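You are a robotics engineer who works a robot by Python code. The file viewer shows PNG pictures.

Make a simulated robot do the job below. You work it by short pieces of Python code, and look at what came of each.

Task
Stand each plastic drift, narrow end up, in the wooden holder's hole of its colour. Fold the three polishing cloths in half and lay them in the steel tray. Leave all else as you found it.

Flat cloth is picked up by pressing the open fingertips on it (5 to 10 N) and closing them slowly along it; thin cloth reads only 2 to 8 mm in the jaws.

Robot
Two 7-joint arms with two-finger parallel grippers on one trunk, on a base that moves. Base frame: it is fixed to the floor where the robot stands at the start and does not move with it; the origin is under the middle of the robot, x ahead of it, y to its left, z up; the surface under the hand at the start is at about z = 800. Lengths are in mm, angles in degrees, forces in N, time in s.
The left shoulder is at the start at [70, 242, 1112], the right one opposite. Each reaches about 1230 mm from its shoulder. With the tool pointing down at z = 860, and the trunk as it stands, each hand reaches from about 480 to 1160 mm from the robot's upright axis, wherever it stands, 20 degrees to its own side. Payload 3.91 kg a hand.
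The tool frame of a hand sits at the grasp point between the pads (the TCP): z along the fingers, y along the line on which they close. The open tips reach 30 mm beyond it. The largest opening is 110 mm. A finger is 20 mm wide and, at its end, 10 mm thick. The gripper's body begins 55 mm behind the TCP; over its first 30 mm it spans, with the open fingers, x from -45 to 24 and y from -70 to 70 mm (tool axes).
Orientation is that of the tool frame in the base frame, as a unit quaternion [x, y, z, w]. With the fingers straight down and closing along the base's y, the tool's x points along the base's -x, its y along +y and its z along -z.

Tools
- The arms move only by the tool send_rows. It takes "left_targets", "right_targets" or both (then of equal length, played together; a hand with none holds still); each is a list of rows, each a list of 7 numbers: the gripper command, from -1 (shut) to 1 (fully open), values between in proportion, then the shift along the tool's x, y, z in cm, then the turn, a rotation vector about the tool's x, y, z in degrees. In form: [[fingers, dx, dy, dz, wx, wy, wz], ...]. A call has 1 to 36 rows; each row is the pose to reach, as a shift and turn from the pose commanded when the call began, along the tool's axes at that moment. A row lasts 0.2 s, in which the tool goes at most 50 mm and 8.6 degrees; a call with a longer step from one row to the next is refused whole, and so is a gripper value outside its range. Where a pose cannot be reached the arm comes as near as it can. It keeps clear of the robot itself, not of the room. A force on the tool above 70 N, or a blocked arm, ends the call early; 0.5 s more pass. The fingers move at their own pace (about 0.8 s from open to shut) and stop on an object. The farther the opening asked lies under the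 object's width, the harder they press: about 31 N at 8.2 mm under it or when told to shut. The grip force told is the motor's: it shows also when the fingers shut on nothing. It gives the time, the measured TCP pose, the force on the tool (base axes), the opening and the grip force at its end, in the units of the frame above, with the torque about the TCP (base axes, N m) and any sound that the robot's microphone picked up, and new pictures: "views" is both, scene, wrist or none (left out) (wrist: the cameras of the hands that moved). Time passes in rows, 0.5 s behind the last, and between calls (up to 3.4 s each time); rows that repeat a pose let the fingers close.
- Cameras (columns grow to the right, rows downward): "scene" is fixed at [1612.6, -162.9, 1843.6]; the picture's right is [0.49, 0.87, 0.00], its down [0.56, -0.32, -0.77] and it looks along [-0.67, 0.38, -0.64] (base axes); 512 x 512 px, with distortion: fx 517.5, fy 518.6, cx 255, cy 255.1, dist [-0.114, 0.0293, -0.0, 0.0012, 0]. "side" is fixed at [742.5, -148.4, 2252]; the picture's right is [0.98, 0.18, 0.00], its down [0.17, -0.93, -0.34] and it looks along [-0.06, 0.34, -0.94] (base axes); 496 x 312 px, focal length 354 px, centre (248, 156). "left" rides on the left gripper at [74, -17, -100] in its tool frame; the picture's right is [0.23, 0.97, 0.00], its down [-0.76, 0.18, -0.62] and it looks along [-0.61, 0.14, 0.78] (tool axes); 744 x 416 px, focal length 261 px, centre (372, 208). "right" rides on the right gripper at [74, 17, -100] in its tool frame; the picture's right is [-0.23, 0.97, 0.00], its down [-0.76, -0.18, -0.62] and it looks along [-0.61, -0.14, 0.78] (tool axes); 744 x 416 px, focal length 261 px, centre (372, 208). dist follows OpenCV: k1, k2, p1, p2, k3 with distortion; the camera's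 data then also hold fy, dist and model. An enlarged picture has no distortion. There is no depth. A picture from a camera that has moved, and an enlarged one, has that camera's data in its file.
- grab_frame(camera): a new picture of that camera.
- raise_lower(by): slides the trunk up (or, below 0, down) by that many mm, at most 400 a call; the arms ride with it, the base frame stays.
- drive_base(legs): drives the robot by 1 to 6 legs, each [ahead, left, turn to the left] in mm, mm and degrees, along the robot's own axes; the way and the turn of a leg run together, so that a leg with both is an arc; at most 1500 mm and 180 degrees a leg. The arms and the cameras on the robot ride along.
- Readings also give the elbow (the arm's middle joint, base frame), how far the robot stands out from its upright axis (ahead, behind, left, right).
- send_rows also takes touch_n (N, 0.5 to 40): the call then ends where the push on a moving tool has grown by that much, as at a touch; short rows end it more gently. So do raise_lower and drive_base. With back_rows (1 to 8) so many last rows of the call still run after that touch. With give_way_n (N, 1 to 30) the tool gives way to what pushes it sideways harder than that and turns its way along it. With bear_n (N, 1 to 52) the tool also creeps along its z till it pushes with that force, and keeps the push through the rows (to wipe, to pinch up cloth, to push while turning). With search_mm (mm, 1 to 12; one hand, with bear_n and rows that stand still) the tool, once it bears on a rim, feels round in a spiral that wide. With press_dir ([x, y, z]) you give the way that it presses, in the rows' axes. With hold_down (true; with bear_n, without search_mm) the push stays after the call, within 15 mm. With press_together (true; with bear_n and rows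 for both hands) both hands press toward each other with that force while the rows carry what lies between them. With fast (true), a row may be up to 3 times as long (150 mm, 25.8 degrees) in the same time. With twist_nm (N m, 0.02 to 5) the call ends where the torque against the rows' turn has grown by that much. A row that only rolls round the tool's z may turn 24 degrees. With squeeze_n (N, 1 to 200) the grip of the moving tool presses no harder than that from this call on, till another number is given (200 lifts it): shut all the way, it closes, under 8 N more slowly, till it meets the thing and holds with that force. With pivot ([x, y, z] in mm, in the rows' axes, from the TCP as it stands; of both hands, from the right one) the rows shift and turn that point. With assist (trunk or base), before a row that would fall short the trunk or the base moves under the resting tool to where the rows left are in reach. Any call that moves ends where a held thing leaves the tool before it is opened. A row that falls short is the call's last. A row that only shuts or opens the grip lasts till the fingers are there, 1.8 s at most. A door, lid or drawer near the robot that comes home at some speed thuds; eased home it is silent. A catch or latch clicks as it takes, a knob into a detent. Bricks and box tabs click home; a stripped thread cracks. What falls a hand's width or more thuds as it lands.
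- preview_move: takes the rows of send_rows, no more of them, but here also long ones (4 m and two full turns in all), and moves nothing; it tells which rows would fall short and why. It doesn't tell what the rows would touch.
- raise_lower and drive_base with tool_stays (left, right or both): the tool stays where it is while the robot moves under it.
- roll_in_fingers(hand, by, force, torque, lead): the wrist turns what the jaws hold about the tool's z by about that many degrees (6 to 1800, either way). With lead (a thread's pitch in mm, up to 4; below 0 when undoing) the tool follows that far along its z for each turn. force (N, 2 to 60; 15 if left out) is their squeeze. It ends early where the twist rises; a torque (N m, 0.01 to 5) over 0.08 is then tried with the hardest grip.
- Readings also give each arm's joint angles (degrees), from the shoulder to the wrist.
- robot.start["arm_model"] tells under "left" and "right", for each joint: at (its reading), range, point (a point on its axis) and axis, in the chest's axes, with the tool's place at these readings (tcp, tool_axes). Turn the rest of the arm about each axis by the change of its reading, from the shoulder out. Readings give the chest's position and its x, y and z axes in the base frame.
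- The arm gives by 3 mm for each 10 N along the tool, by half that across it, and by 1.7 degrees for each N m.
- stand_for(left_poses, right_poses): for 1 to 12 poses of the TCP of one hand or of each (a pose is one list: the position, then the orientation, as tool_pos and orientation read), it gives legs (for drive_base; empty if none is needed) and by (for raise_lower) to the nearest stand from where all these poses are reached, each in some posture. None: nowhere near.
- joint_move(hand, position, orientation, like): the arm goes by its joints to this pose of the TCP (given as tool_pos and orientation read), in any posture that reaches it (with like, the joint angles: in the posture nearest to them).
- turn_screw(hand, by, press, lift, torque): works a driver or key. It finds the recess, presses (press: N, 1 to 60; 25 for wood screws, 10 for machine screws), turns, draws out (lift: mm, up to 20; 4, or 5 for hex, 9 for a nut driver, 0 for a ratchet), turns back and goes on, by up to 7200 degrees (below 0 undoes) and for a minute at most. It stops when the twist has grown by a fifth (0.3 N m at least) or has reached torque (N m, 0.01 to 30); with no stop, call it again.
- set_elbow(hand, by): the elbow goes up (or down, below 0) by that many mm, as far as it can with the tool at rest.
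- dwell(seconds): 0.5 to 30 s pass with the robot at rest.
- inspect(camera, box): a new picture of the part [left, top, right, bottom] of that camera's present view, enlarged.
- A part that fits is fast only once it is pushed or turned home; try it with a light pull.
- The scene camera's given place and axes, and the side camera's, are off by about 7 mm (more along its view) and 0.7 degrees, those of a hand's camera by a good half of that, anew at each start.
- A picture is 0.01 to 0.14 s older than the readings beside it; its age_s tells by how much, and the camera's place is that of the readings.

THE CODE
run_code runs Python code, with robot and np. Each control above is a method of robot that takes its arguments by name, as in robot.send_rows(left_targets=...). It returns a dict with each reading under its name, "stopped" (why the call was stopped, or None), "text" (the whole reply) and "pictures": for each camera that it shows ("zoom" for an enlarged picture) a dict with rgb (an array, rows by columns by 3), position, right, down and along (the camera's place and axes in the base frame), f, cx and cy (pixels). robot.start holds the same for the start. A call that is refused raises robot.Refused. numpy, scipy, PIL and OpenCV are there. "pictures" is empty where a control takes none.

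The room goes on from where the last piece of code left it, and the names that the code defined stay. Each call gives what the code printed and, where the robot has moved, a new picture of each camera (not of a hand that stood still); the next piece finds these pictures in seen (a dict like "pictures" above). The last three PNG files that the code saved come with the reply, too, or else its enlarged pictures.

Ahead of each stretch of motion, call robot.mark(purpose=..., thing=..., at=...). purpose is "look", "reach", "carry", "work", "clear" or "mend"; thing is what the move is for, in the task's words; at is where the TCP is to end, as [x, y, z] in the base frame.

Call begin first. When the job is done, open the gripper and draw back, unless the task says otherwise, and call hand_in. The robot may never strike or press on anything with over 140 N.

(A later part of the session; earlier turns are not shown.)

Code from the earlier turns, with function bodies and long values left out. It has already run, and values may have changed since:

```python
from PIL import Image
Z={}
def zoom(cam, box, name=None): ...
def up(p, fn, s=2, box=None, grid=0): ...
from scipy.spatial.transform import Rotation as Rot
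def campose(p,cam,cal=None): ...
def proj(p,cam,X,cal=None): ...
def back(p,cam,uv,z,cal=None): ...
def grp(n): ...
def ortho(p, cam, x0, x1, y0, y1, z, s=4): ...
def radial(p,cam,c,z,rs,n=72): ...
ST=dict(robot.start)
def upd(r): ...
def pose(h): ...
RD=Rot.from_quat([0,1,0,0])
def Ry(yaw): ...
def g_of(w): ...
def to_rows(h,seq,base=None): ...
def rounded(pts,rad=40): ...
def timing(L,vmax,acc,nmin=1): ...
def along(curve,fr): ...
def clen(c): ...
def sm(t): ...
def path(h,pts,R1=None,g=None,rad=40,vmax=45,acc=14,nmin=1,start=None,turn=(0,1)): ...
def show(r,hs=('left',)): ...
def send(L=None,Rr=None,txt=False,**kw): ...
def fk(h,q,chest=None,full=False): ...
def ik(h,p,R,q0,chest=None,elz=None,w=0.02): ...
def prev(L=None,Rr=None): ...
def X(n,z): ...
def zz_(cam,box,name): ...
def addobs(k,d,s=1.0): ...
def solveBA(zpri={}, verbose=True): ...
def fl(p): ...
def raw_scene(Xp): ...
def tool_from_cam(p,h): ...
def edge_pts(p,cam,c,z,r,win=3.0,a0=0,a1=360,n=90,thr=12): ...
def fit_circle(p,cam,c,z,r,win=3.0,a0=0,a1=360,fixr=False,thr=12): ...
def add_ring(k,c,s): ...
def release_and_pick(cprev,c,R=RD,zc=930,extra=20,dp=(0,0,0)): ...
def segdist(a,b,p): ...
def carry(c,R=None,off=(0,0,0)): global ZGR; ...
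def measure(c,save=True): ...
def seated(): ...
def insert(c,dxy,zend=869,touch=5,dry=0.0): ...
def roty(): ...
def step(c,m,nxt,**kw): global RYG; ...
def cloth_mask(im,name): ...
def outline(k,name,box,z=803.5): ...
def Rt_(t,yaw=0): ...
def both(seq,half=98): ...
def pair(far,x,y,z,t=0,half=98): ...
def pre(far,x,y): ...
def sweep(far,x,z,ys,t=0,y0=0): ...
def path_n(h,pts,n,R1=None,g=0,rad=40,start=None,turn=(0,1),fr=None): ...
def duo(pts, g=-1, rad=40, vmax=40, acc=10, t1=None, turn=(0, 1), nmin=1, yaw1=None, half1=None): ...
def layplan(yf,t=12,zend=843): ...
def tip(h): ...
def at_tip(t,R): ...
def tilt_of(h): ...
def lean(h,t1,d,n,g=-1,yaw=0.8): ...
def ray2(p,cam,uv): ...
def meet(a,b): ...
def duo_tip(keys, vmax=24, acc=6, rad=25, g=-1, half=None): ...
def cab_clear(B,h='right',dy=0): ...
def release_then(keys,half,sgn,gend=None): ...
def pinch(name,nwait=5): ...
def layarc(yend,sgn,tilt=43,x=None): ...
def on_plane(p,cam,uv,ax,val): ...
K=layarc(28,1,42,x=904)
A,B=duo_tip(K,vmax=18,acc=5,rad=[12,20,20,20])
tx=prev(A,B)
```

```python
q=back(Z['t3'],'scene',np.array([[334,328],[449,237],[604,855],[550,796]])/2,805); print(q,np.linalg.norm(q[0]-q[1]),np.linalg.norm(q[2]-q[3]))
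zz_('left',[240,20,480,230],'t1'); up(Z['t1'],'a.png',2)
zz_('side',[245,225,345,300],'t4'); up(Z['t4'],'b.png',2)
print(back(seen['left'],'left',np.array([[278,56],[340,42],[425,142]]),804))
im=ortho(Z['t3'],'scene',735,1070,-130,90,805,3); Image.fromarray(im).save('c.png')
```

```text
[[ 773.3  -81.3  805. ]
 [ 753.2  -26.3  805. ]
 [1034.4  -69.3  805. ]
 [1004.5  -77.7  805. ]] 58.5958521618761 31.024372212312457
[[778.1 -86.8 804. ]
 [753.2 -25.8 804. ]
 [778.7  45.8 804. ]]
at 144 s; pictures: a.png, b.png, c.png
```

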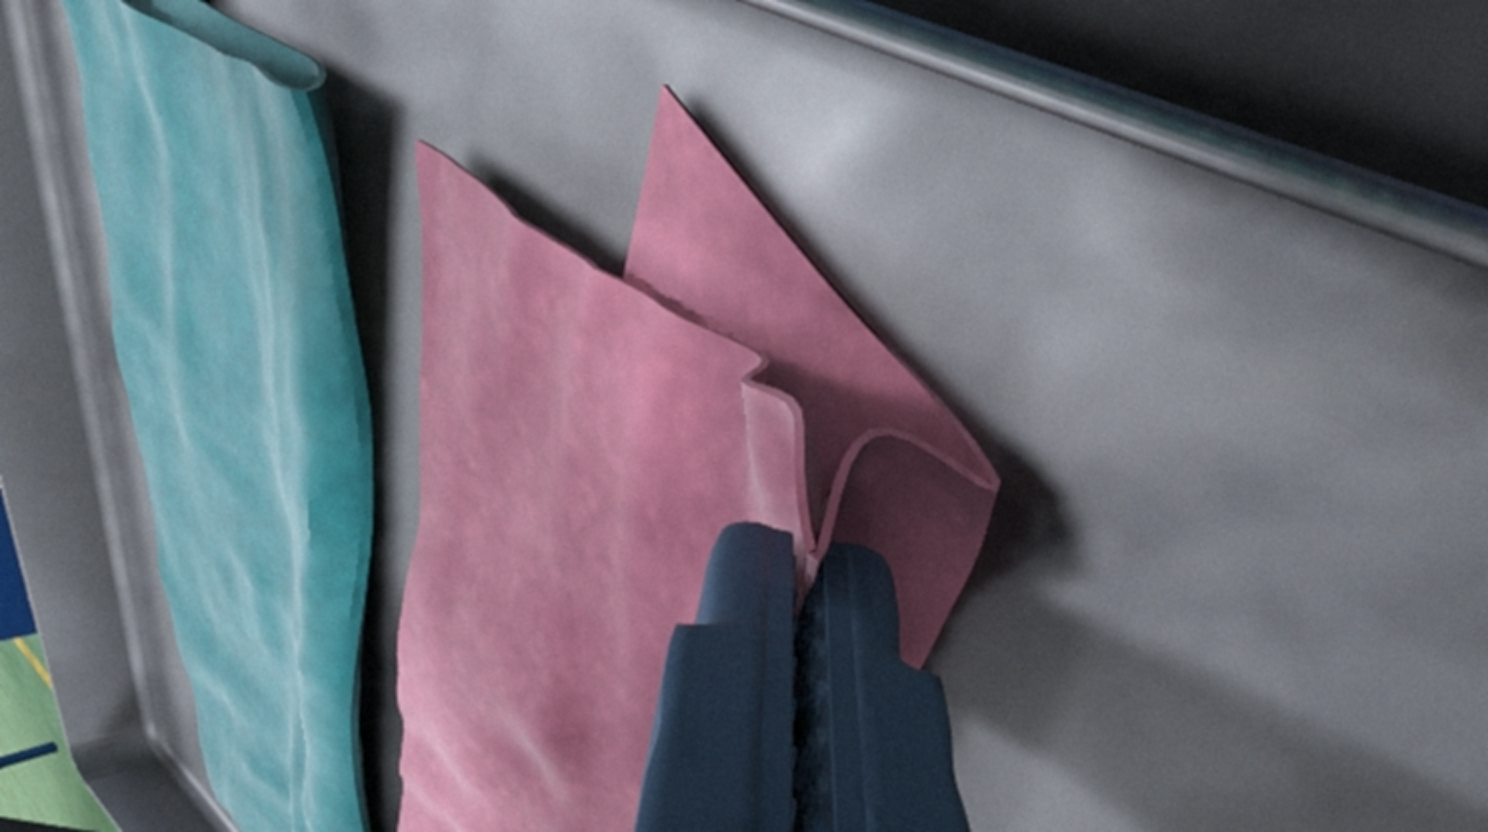

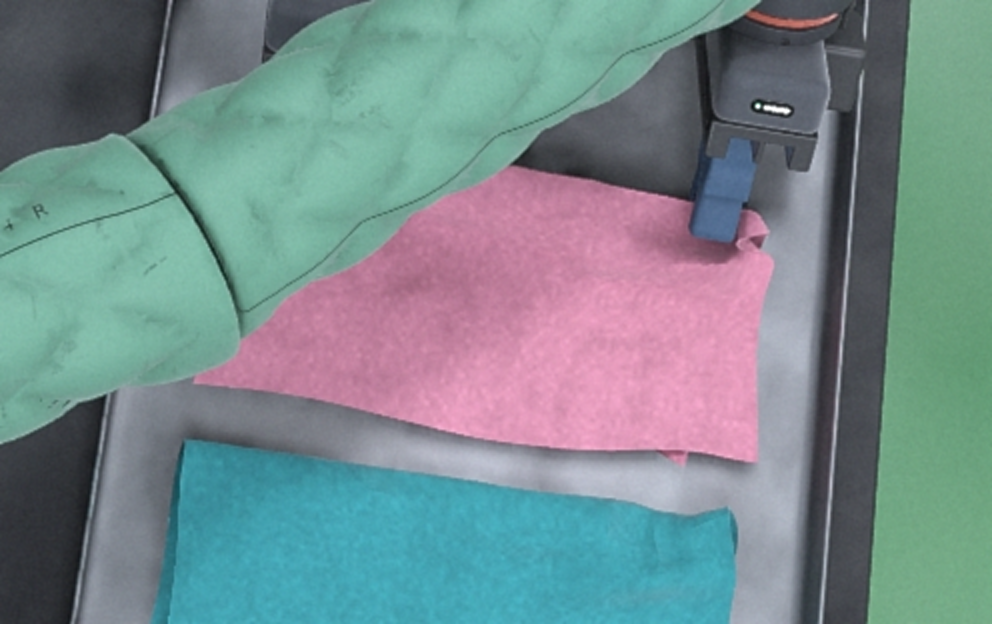

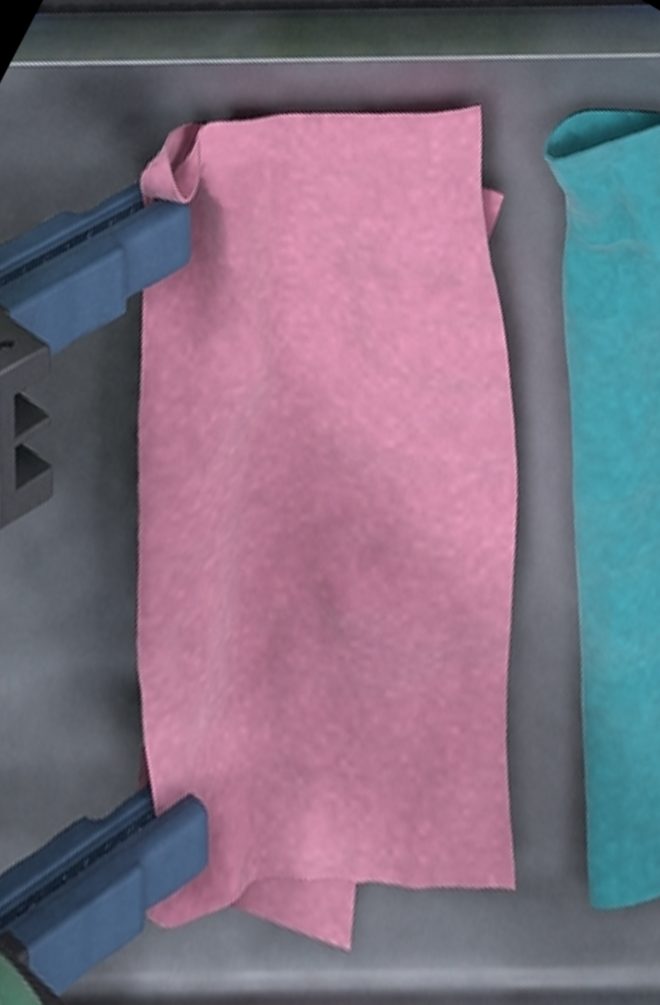

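```python
A,B=duo_tip([(904,-15,885,-27,.8),(904,-100,948,-12,.8),(904,-134,956,-10,.8)],vmax=26,acc=6,rad=[40,20])
tx=prev(A,B); print(len(A),tx[:200],cab_clear(B),cab_clear(A,'left')[1])
if 'every row' in tx:
    robot.mark(purpose='mend',thing='pink polishing cloth',at=fl(A[-1][0]))
    r=send(A,B); print(ST['left_elbow'],ST['right_elbow'],tip('left'),tip('right'))
    zz_('left',[300,30,450,180],'t1'); up(Z['t1'],'a.png',1.5)
    zz_('scene',[40,330,200,490],'t3'); up(Z['t3'],'c.png',2)
```

```text
13 every row is in reach ((138, array([1003., -127.,  986.]), array([ 596., -386., 1150.])), array([ 596.4, -386. , 1150.2])) [ 605.1  351.9 1076.4]
left [ 803.5 -131.3  985.6] rot [-9.98, 0.0, 0.46] F [0.9, 0.3, -0.1] M [-0.07, -0.03, 0.02] w 2.4 gf 12.8 q [85.9, 15.8, -76.6, 88.4, 88.0, -92.3, 72.4]
right [1003.4 -129.4  984.9] rot [-9.87, -0.11, 0.92] F [-1.3, 0.6, 0.0] M [-0.07, 0.0, -0.01] w 2.4 gf 4.5 q [95.4, 20.3, -91.6, 61.3, -93.8, 98.5, -140.6]
stopped: None | t 147.5
  >> left joints allow a turn about the tool's z of: [240.0, -100.0] / right joints allow a turn about the tool's z of: [310.0, -30.0]
[600.0, 355.0, 1081.0] [588.0, -395.0, 1159.0] [ 803.5 -136.5  956.1] [1003.5 -134.5  955.3]
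at 148 s; pictures: scene, right, left, side, a.png, c.png
```

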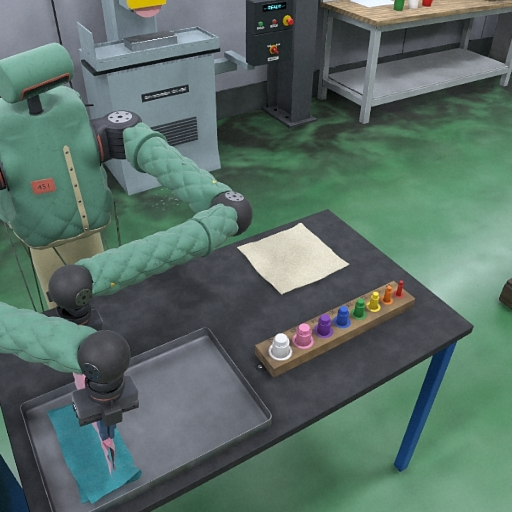

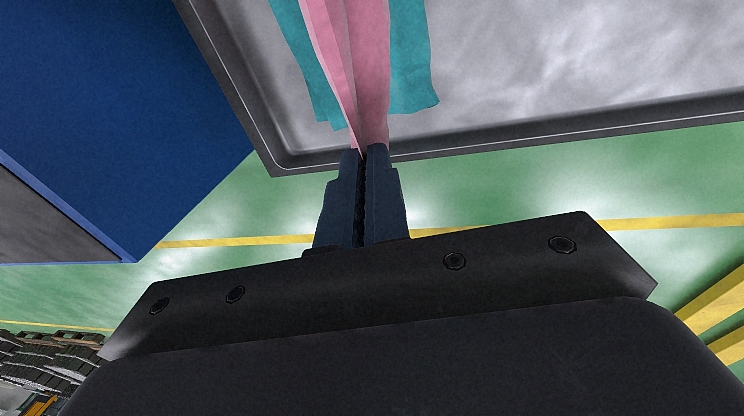

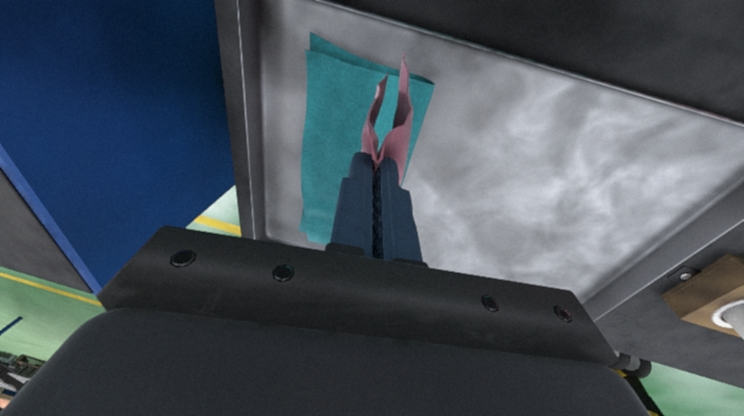

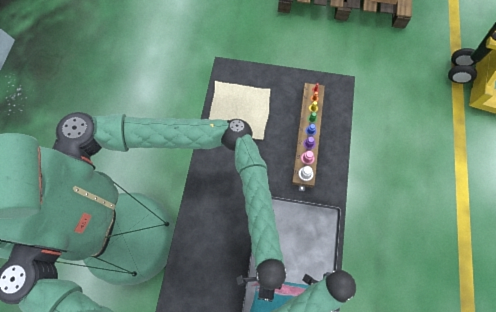

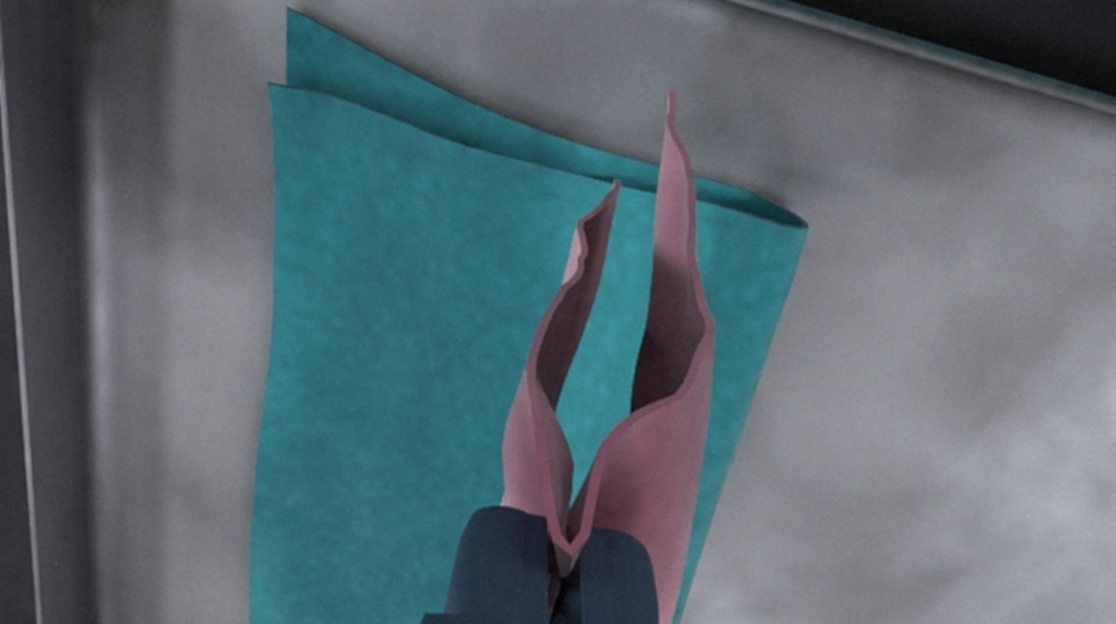

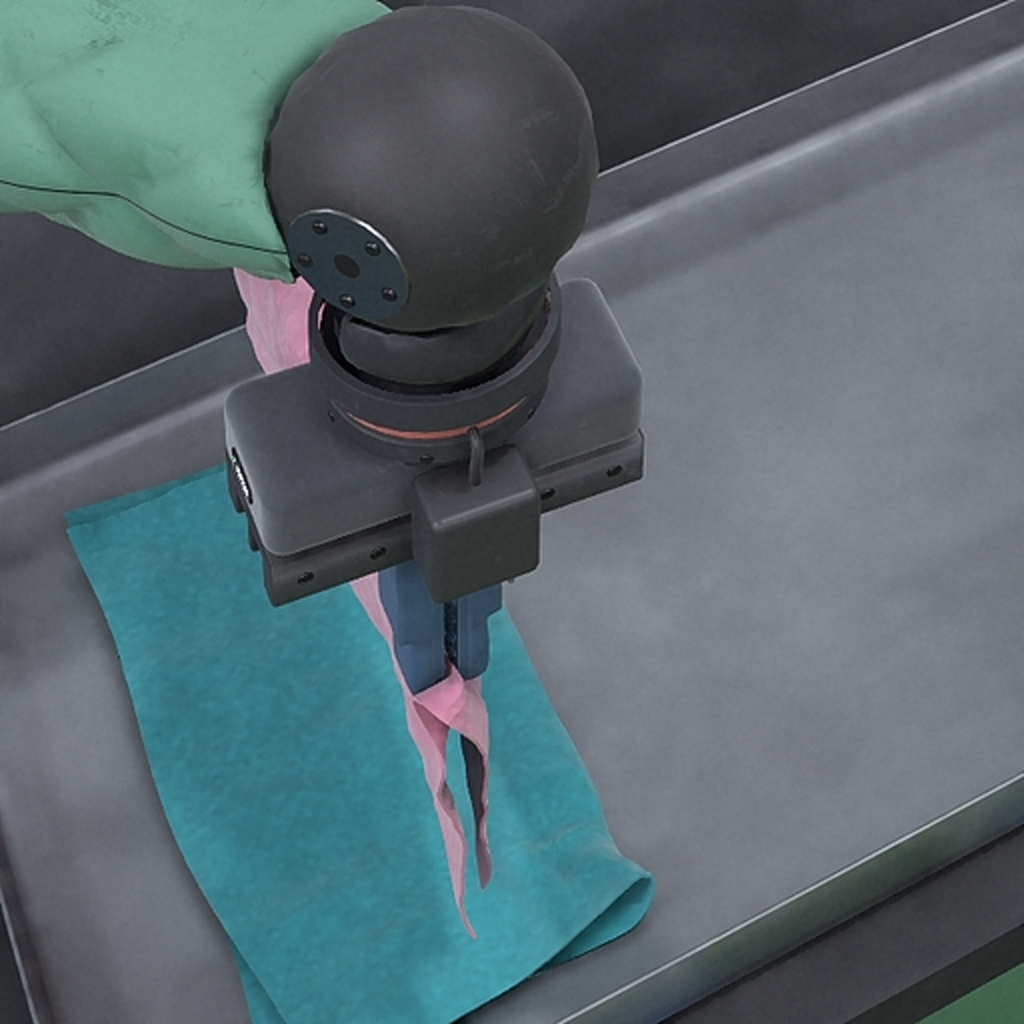

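```python
A,B=duo_tip([(905,-114,932,-13,.8),(905,-42,871,-27,.8),(905,35,817,-40,.8)],vmax=18,acc=5,rad=[12,25])
tx=prev(A,B); print(len(A),tx[:200],cab_clear(B),cab_clear(A,'left')[1])
if 'every row' in tx:
    robot.mark(purpose='carry',thing='pink polishing cloth',at=fl(A[-1][0]))
    r=send(A,B); print(ST['left_elbow'],ST['right_elbow'],tip('left'),tip('right'))
    zz_('left',[240,20,480,230],'t1'); up(Z['t1'],'a.png',1.5)
    zz_('scene',[60,335,220,495],'t3'); up(Z['t3'],'c.png',2)
```

```text
16 every row is in reach ((137, array([1005., -111.,  967.]), array([ 603., -370., 1145.])), array([ 596.6, -102.2, 1069.5])) [477.6 550.6 925.2]
left [804.2  55.1 840.5] rot [-39.77, -0.7, 1.05] F [1.8, 0.7, 0.1] M [-0.08, 0.05, -0.03] w 2.4 gf 13.9 q [63.9, 38.9, -66.4, 99.2, 93.4, -66.1, 52.4]
right [1004.9   57.6  840.6] rot [-39.77, -0.12, 0.47] F [-1.3, 0.7, -0.2] M [-0.09, 0.02, -0.02] w 2.4 gf 4.2 q [88.3, -9.4, -107.7, 32.6, -106.5, 104.9, -140.5]
stopped: None | t 152.1
  >> left joints allow a turn about the tool's z of: [220.0, -70.0] / right joints allow a turn about the tool's z of: [310.0, -20.0]
[474.0, 556.0, 930.0] [597.0, -119.0, 1084.0] [804.7  35.9 817.4] [1005.    38.4  817.5]
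at 152 s; pictures: scene, right, left, side, a.png, c.png
```

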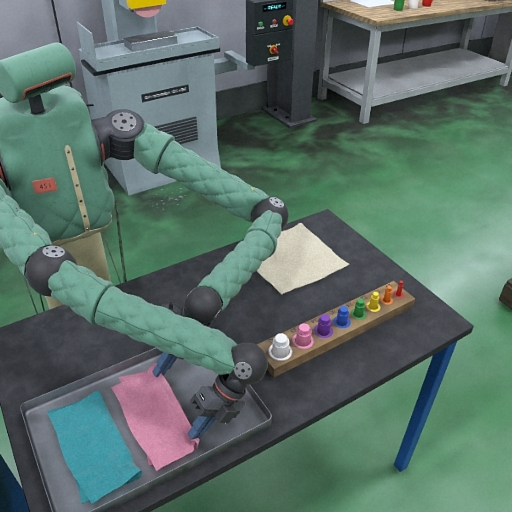

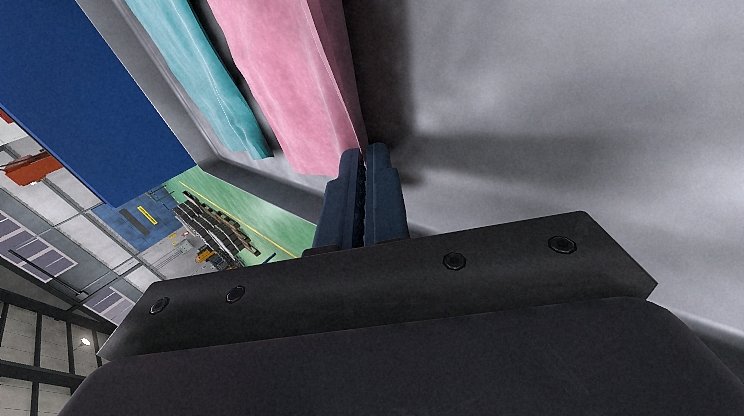

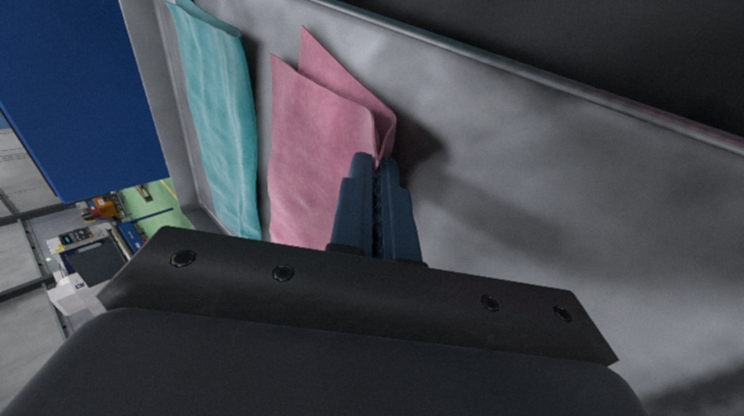

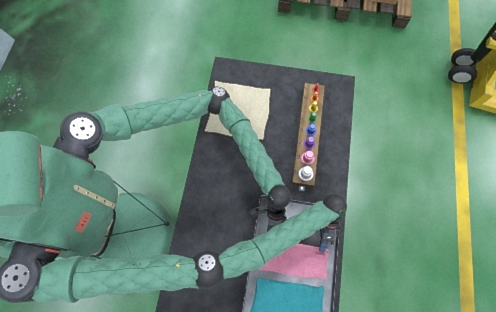

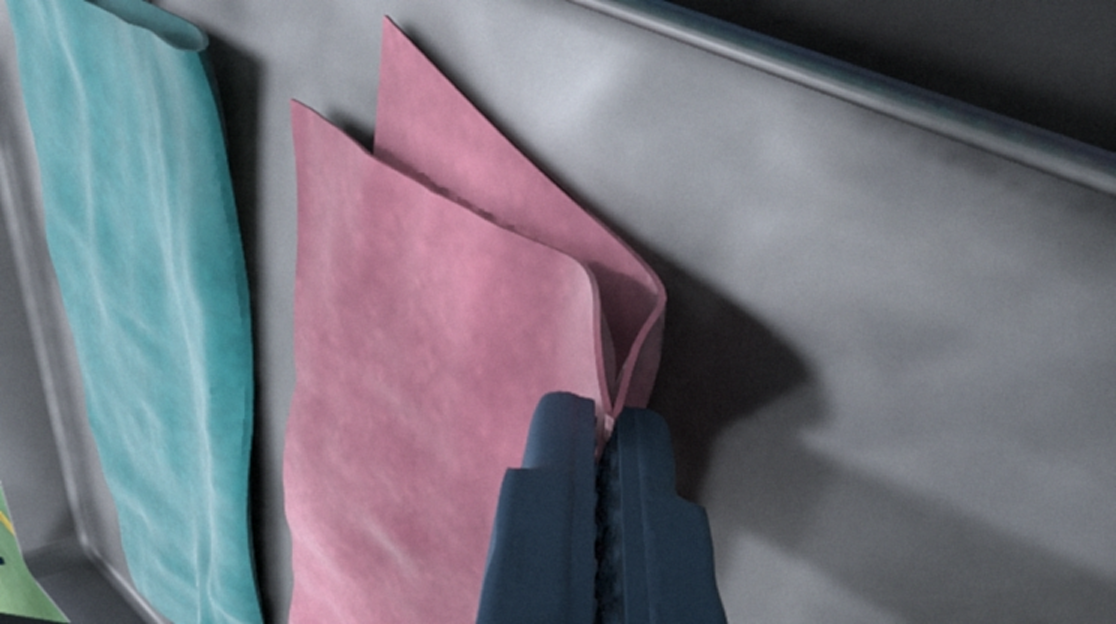

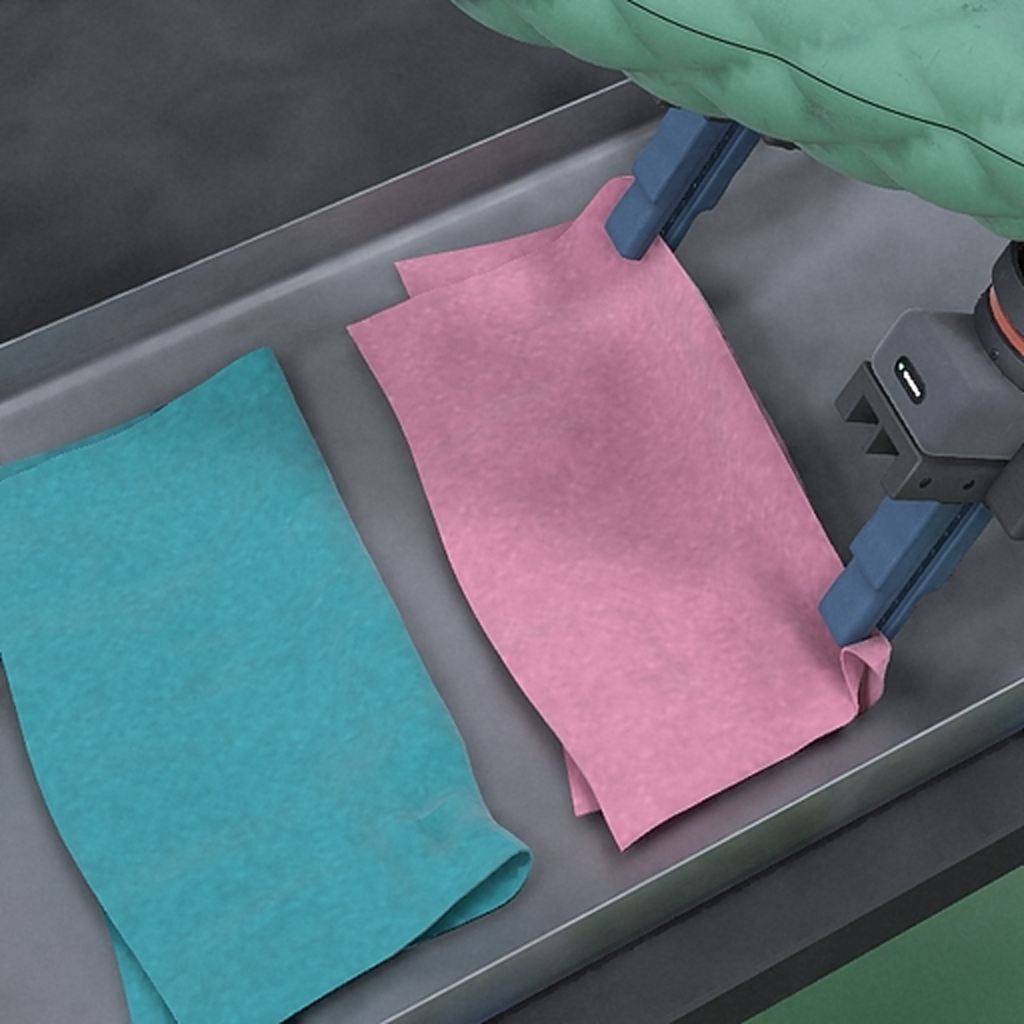

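```python
q=back(Z['t3'],'scene',np.array([[346,327],[395,262],[623,851],[576,815]])/2,805); print(q,np.linalg.norm(q[0]-q[1]),np.linalg.norm(q[2]-q[3]))
A=lean('left',-47,[-7,9,-3],5,yaw=0); B=lean('right',-42,[-7,0,-2],5,yaw=0)
tx=prev(A,B); print(tx[:200],cab_clear(A,'left')[1])
if 'every row' in tx:
    robot.mark(purpose='work',thing='pink polishing cloth',at=fl(A[-1][0]))
    r=send(A,B); print(ST['left_elbow'],tip('left'),tip('right'))
    zz_('left',[240,20,480,230],'t1'); up(Z['t1'],'a.png',1.5)
    zz_('scene',[60,335,220,495],'t3'); up(Z['t3'],'c.png',2)
```

```text
[[ 775.3  -77.   805. ]
 [ 754.2  -49.7  805. ]
 [1036.4  -63.1  805. ]
 [1015.8  -72.4  805. ]] 34.54655439887349 22.588839531307226
every row is in reach [456.7 567.2 903.5]
left [797.8  67.4 834.9] rot [-46.92, 0.24, 0.12] F [1.6, 0.8, 0.6] M [-0.06, 0.0, 0.01] w 2.4 gf 13.2 q [60.4, 40.8, -63.8, 99.3, 99.2, -62.5, 46.4]
right [998.4  58.8 837.7] rot [-42.09, 0.12, 0.0] F [-1.6, 0.9, -0.4] M [-0.11, 0.03, -0.03] w 2.4 gf 4.3 q [88.2, -9.7, -108.7, 33.1, -107.1, 106.4, -139.6]
stopped: None | t 153.4
  >> left joints allow a turn about the tool's z of: [210.0, -100.0] / right joints allow a turn about the tool's z of: [320.0, -30.0]
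[453.0, 570.0, 911.0] [797.7  45.5 814.4] [998.3  38.7 815.4]
at 154 s; pictures: scene, right, left, side, a.png, c.png
```

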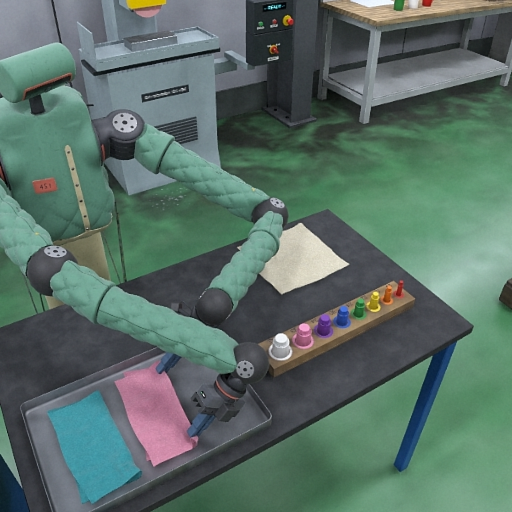

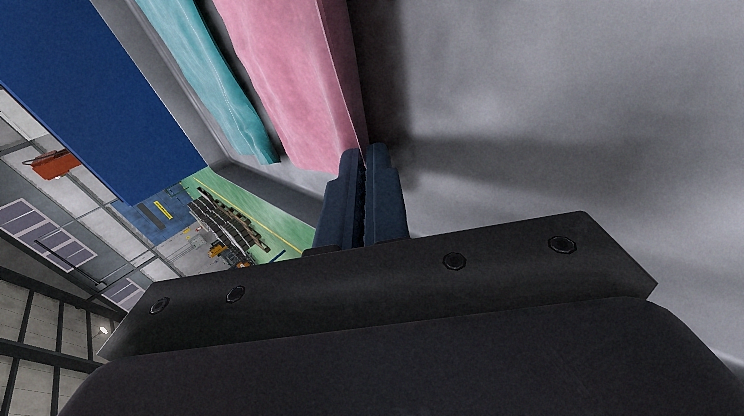

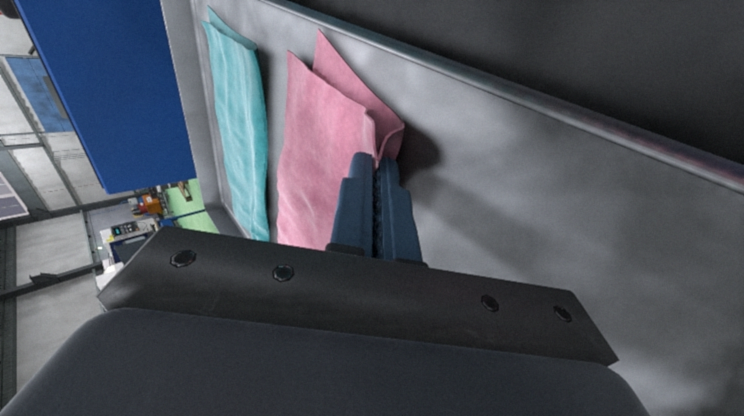

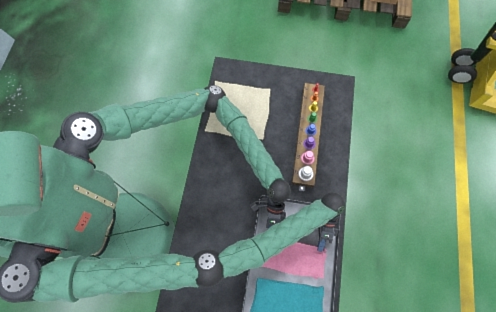

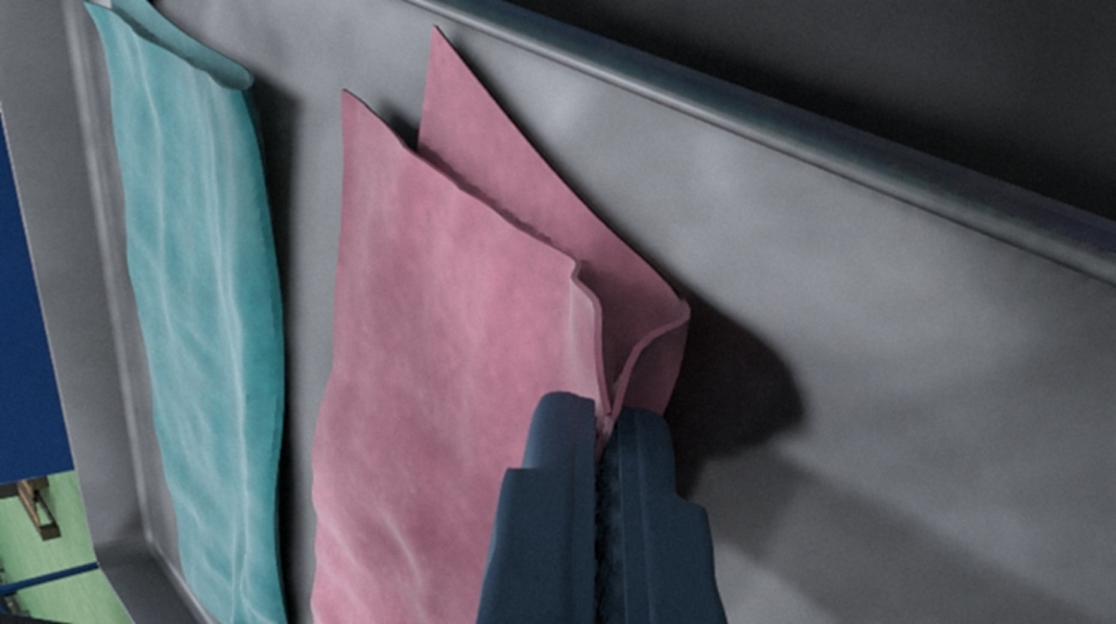

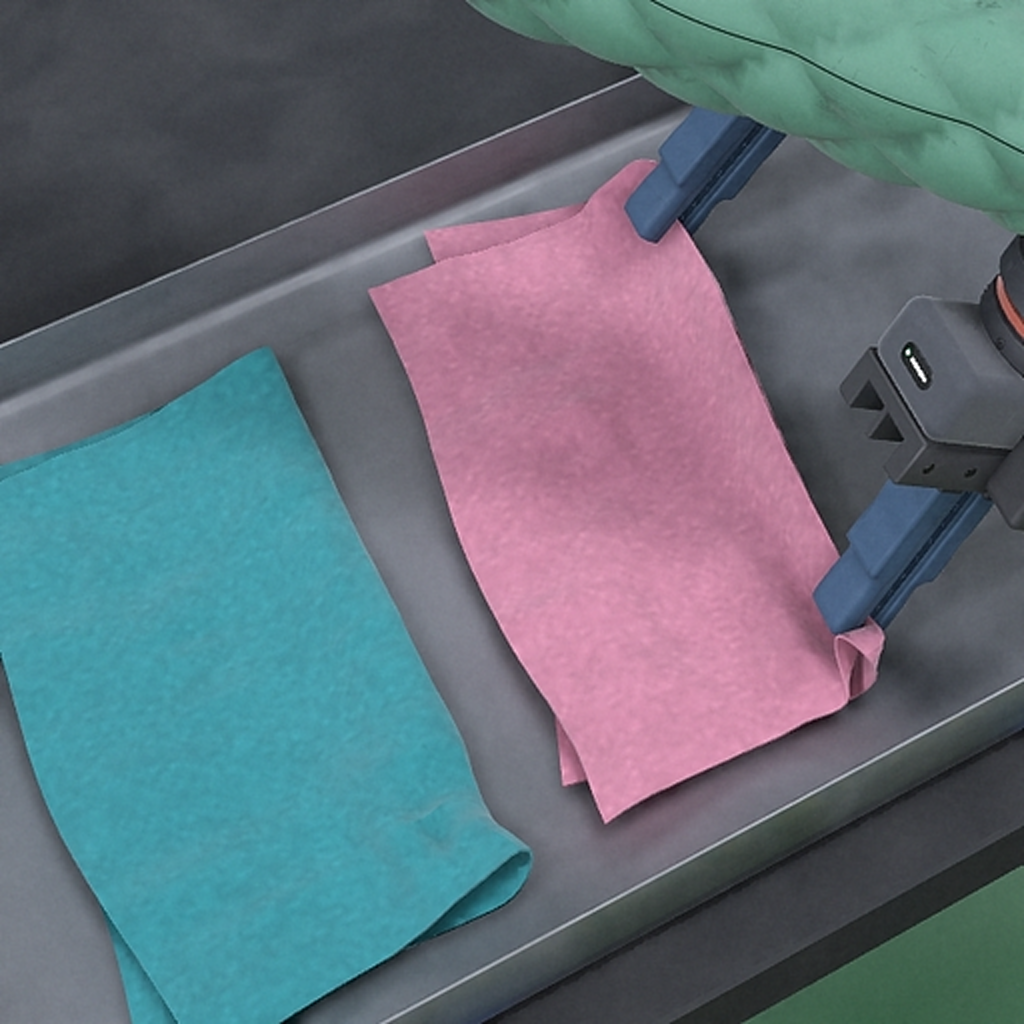

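```python
q=back(Z['t3'],'scene',np.array([[368,291],[425,231],[436,262],[520,239],[580,207],[607,823],[563,785]])/2,805); print(q)
print('left cam',back(Z['t1'],'left',np.array([[344,89],[436,25],[418,150],[520,130],[600,222]])/1.5,804.5))
print('rim',back(Z['t3'],'scene',np.array([[300,218],[500,131]])/2,830))
im=ortho(Z['t3'],'scene',715,835,-110,80,805,6); Image.fromarray(im).save('c.png')
# where is the tray floor? meet the two cameras' rays at the lower corner
(t1,d1),(t2,d2)=ray2(Z['t3'],'scene',(212.5,115.5)),ray2(Z['t1'],'left',(436/1.5,25/1.5))
s=np.linalg.lstsq(np.c_[d1,-d2],t2-t1,rcond=None)[0]; print(t1+d1*s[0],t2+d2*s[1])
```

```text
[[ 762.7  -63.8  805. ]
 [ 745.2  -33.8  805. ]
 [ 762.6  -35.2  805. ]
 [ 768.8   -1.4  805. ]
 [ 765.7   25.9  805. ]
 [1024.   -64.1  805. ]
 [1003.   -72.3  805. ]]
left cam [[765.4 -68.7 804.5]
 [744.4 -32.8 804.5]
 [769.1 -35.2 804.5]
 [755.2  -1.4 804.5]
 [763.2  25.  804.5]]
rim [[734.4 -78.4 830. ]
 [732.1   7.1 830. ]]
[744.4 -33.7 804. ] [744.5 -33.6 803.9]
at 154 s; pictures: c.png
```

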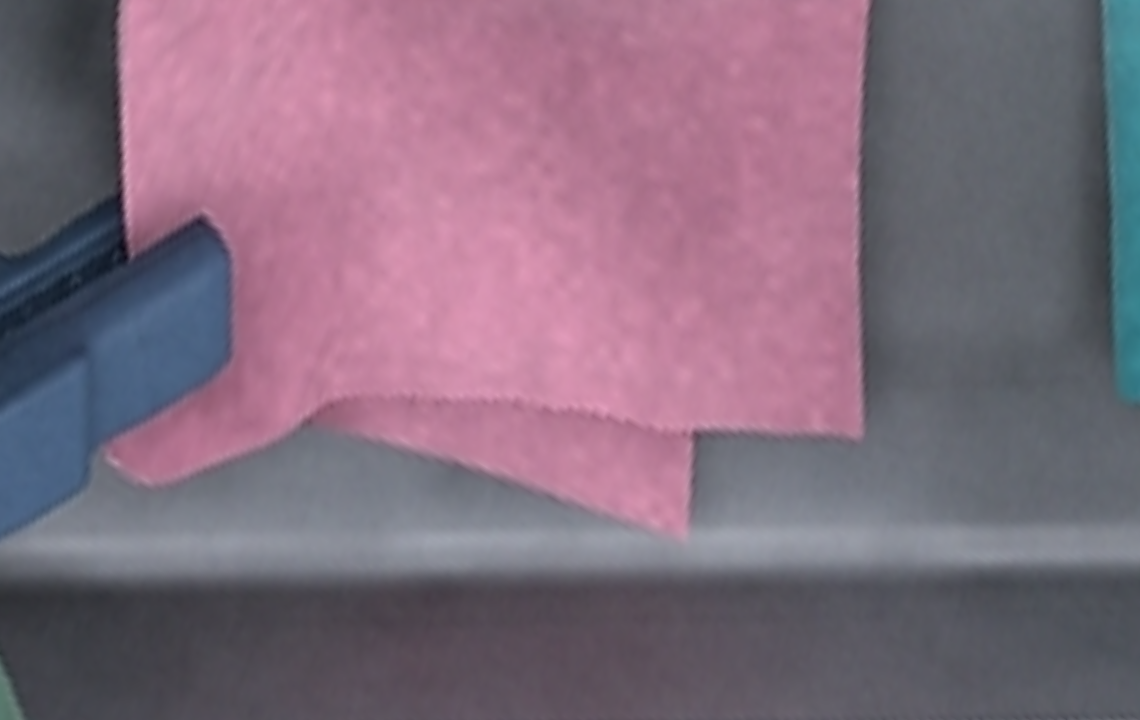

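```python
RP=Rot.from_euler('y',-25,degrees=True)*RD; CP=np.array([9.5,0,30])
p,R=pose('right'); T=tip('right')
endT=np.array([756,-23,808.5])-RP.apply([9.5,0,0])
c=rounded([T,T+[0,22,10],[985,45,862],[900,-30,868],[772,-24,850],endT],[12,25,50,25]); fr=timing(clen(c),34,7); rv=(RP*R.inv()).as_rotvec()
B=[(p,R,g_of(12))]
for q_,f in zip(along(c,fr),fr):
    Rq=Rot.from_rotvec(rv*np.clip((f-.06)/.74,0,1))*R; B.append((at_tip(q_,Rq),Rq,g_of(12) if f<.35 else -1))
tx=prev(None,B); print(len(B),tx[:250],cab_clear(B)); print([(b[0]+b[1].apply([0,0,30])).round().tolist() for b in B])
if 'every row' in tx and cab_clear(B)[0][0]>25:
    robot.mark(purpose='mend',thing='pink polishing cloth',at=fl(B[-1][0]))
    r=send(None,B); p,R=pose('right'); print('contact edge',p+R.apply(CP),ST['right_elbow'])
    zz_('left',[240,20,480,230],'t1'); up(Z['t1'],'a.png',1.5)
    zz_('scene',[60,335,220,495],'t3'); up(Z['t3'],'c.png',2)
```

```text
16 every row is in reach ((48, array([752., -23., 840.]), array([ 548., -504., 1072.])), array([ 548. , -504.4, 1072. ]))
[[998.0, 39.0, 815.0], [998.0, 43.0, 817.0], [998.0, 53.0, 822.0], [994.0, 56.0, 837.0], [984.0, 45.0, 856.0], [963.0, 26.0, 864.0], [940.0, 5.0, 865.0], [914.0, -13.0, 866.0], [885.0, -25.0, 865.0], [854.0, -28.0, 862.0], [823.0, -26.0, 857.0], [794.0, -25.0, 853.0], [774.0, -24.0, 842.0], [767.0, -23.0, 826.0], [765.0, -23.0, 816.0], [765.0, -23.0, 813.0]]
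right [752.1 -26.1 838.6] rot [-0.23, -25.07, 0.0] F [0.2, 1.3, 0.2] M [-0.14, 0.02, -0.07] w 0.0 gf 24.6 q [86.8, 33.3, -96.6, 113.1, -121.5, 80.0, -95.9]
stopped: None | t 158.0
  >> right joints allow a turn about the tool's z of: [310.0, -80.0]
contact edge [756.2 -26.2 807.4] [541.0, -508.0, 1080.0]
at 158 s; pictures: scene, right, side, a.png, c.png
```

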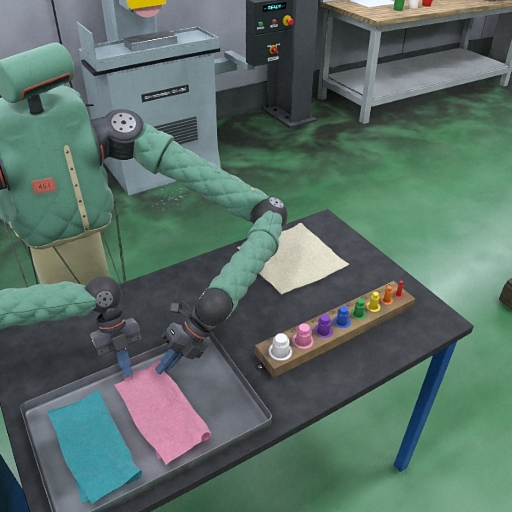

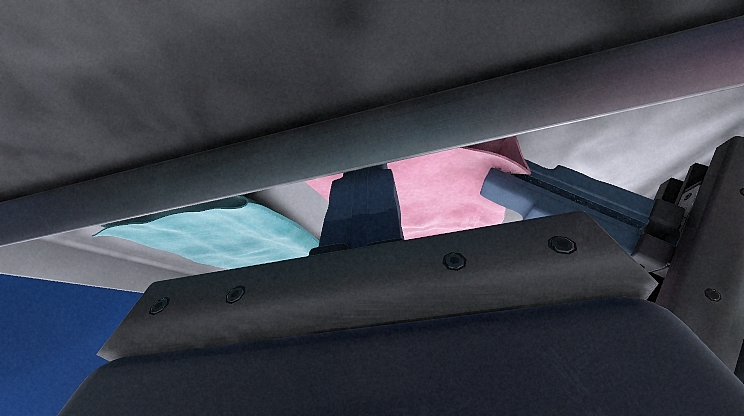

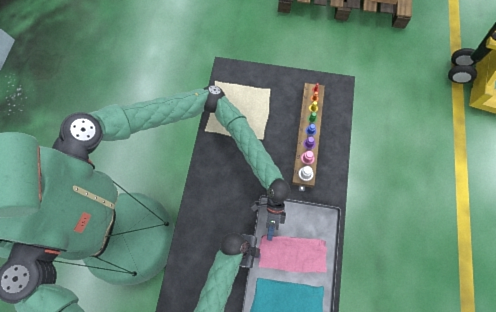

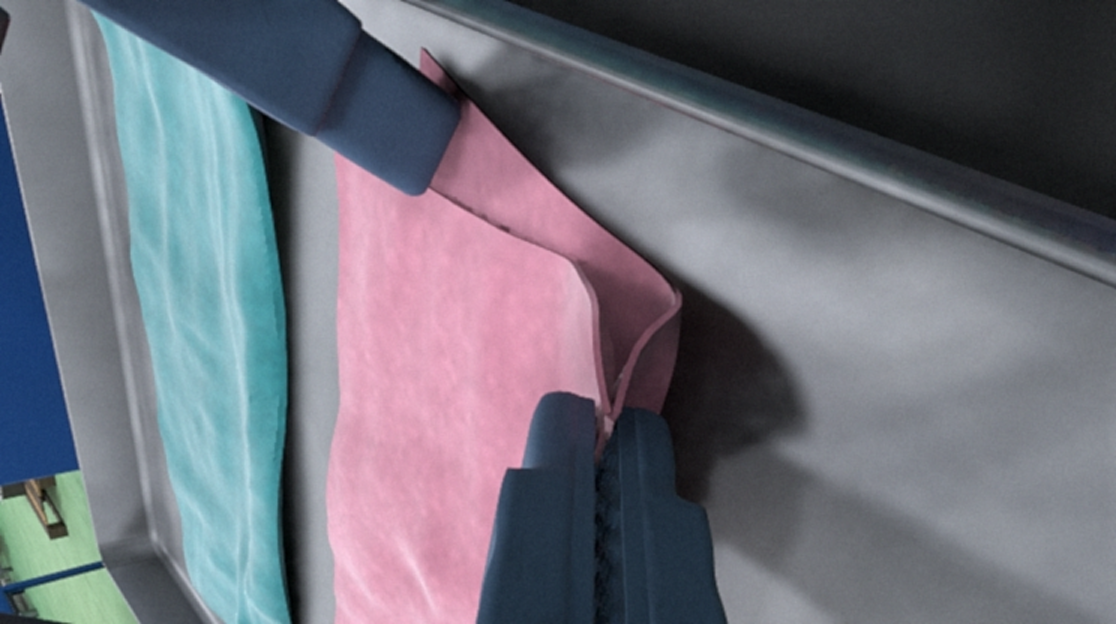

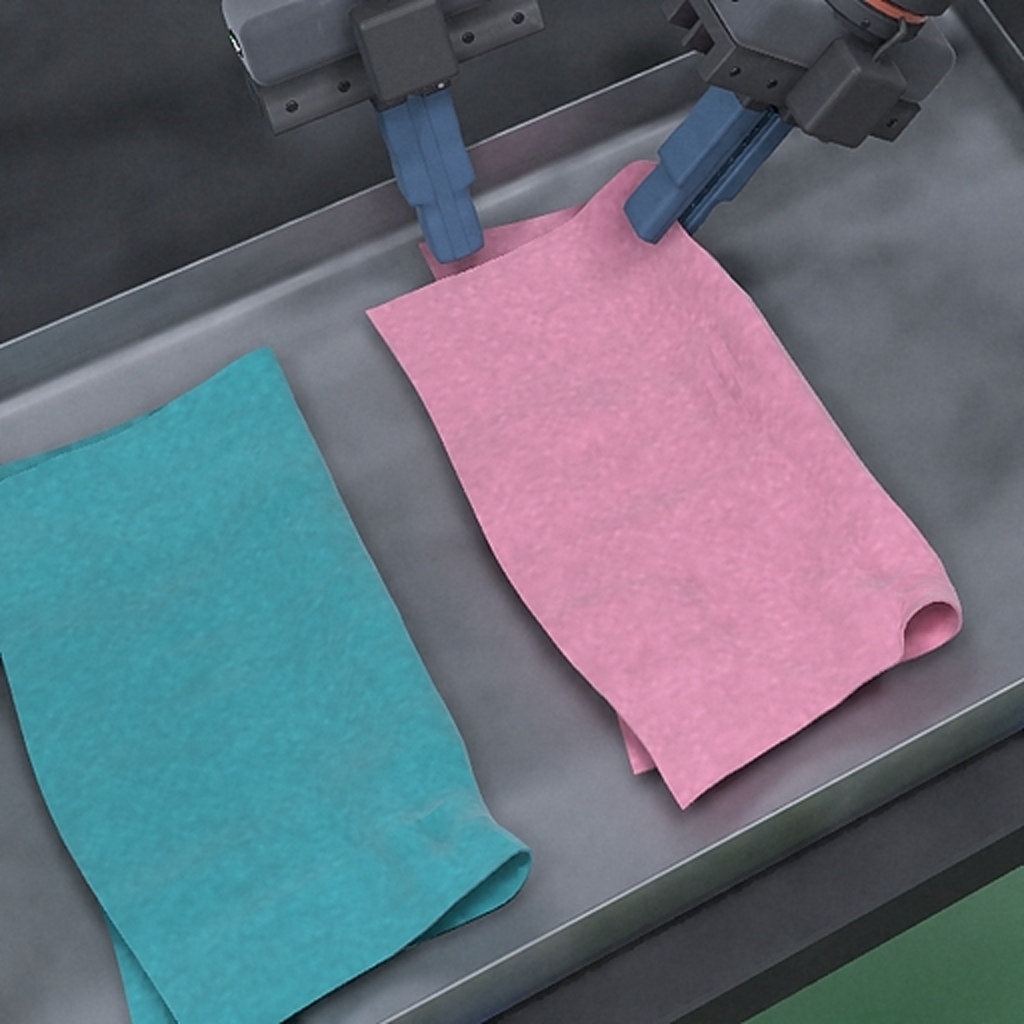

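```python
p,R=pose('right'); d=np.array([8,-27,0.])
B=[(p,R,-1)]*3+[(p+d*f,R,-1) for f in (.1,.27,.47,.67,.86,1)]
robot.mark(purpose='mend',thing='pink polishing cloth',at=fl(p+d+[0,0,-3]))
r=send(None,B,bear_n=4,press_dir=fl(R.inv().apply([0,0,-1]))); p,R=pose('right'); print('contact edge',p+R.apply(CP),r['left_grip_width'],r['left_contact_force'])
zz_('left',[240,20,480,230],'t1'); up(Z['t1'],'a.png',1.5)
zz_('scene',[60,335,220,495],'t3'); up(Z['t3'],'c.png',2)
```

```text
right [760.5 -53.  837. ] rot [0.23, -25.18, 0.0] F [-0.3, 3.5, 3.9] M [-0.03, 0.02, -0.06] w 0.0 gf 24.1 q [86.7, 35.9, -96.6, 113.2, -121.5, 78.4, -98.0]
stopped: None | t 160.2
  >> right joints allow a turn about the tool's z of: [310.0, -80.0]
contact edge [764.7 -52.9 805.8] 2.4 [0.0, -1.3, -0.1]
at 160 s; pictures: scene, right, side, a.png, c.png
```

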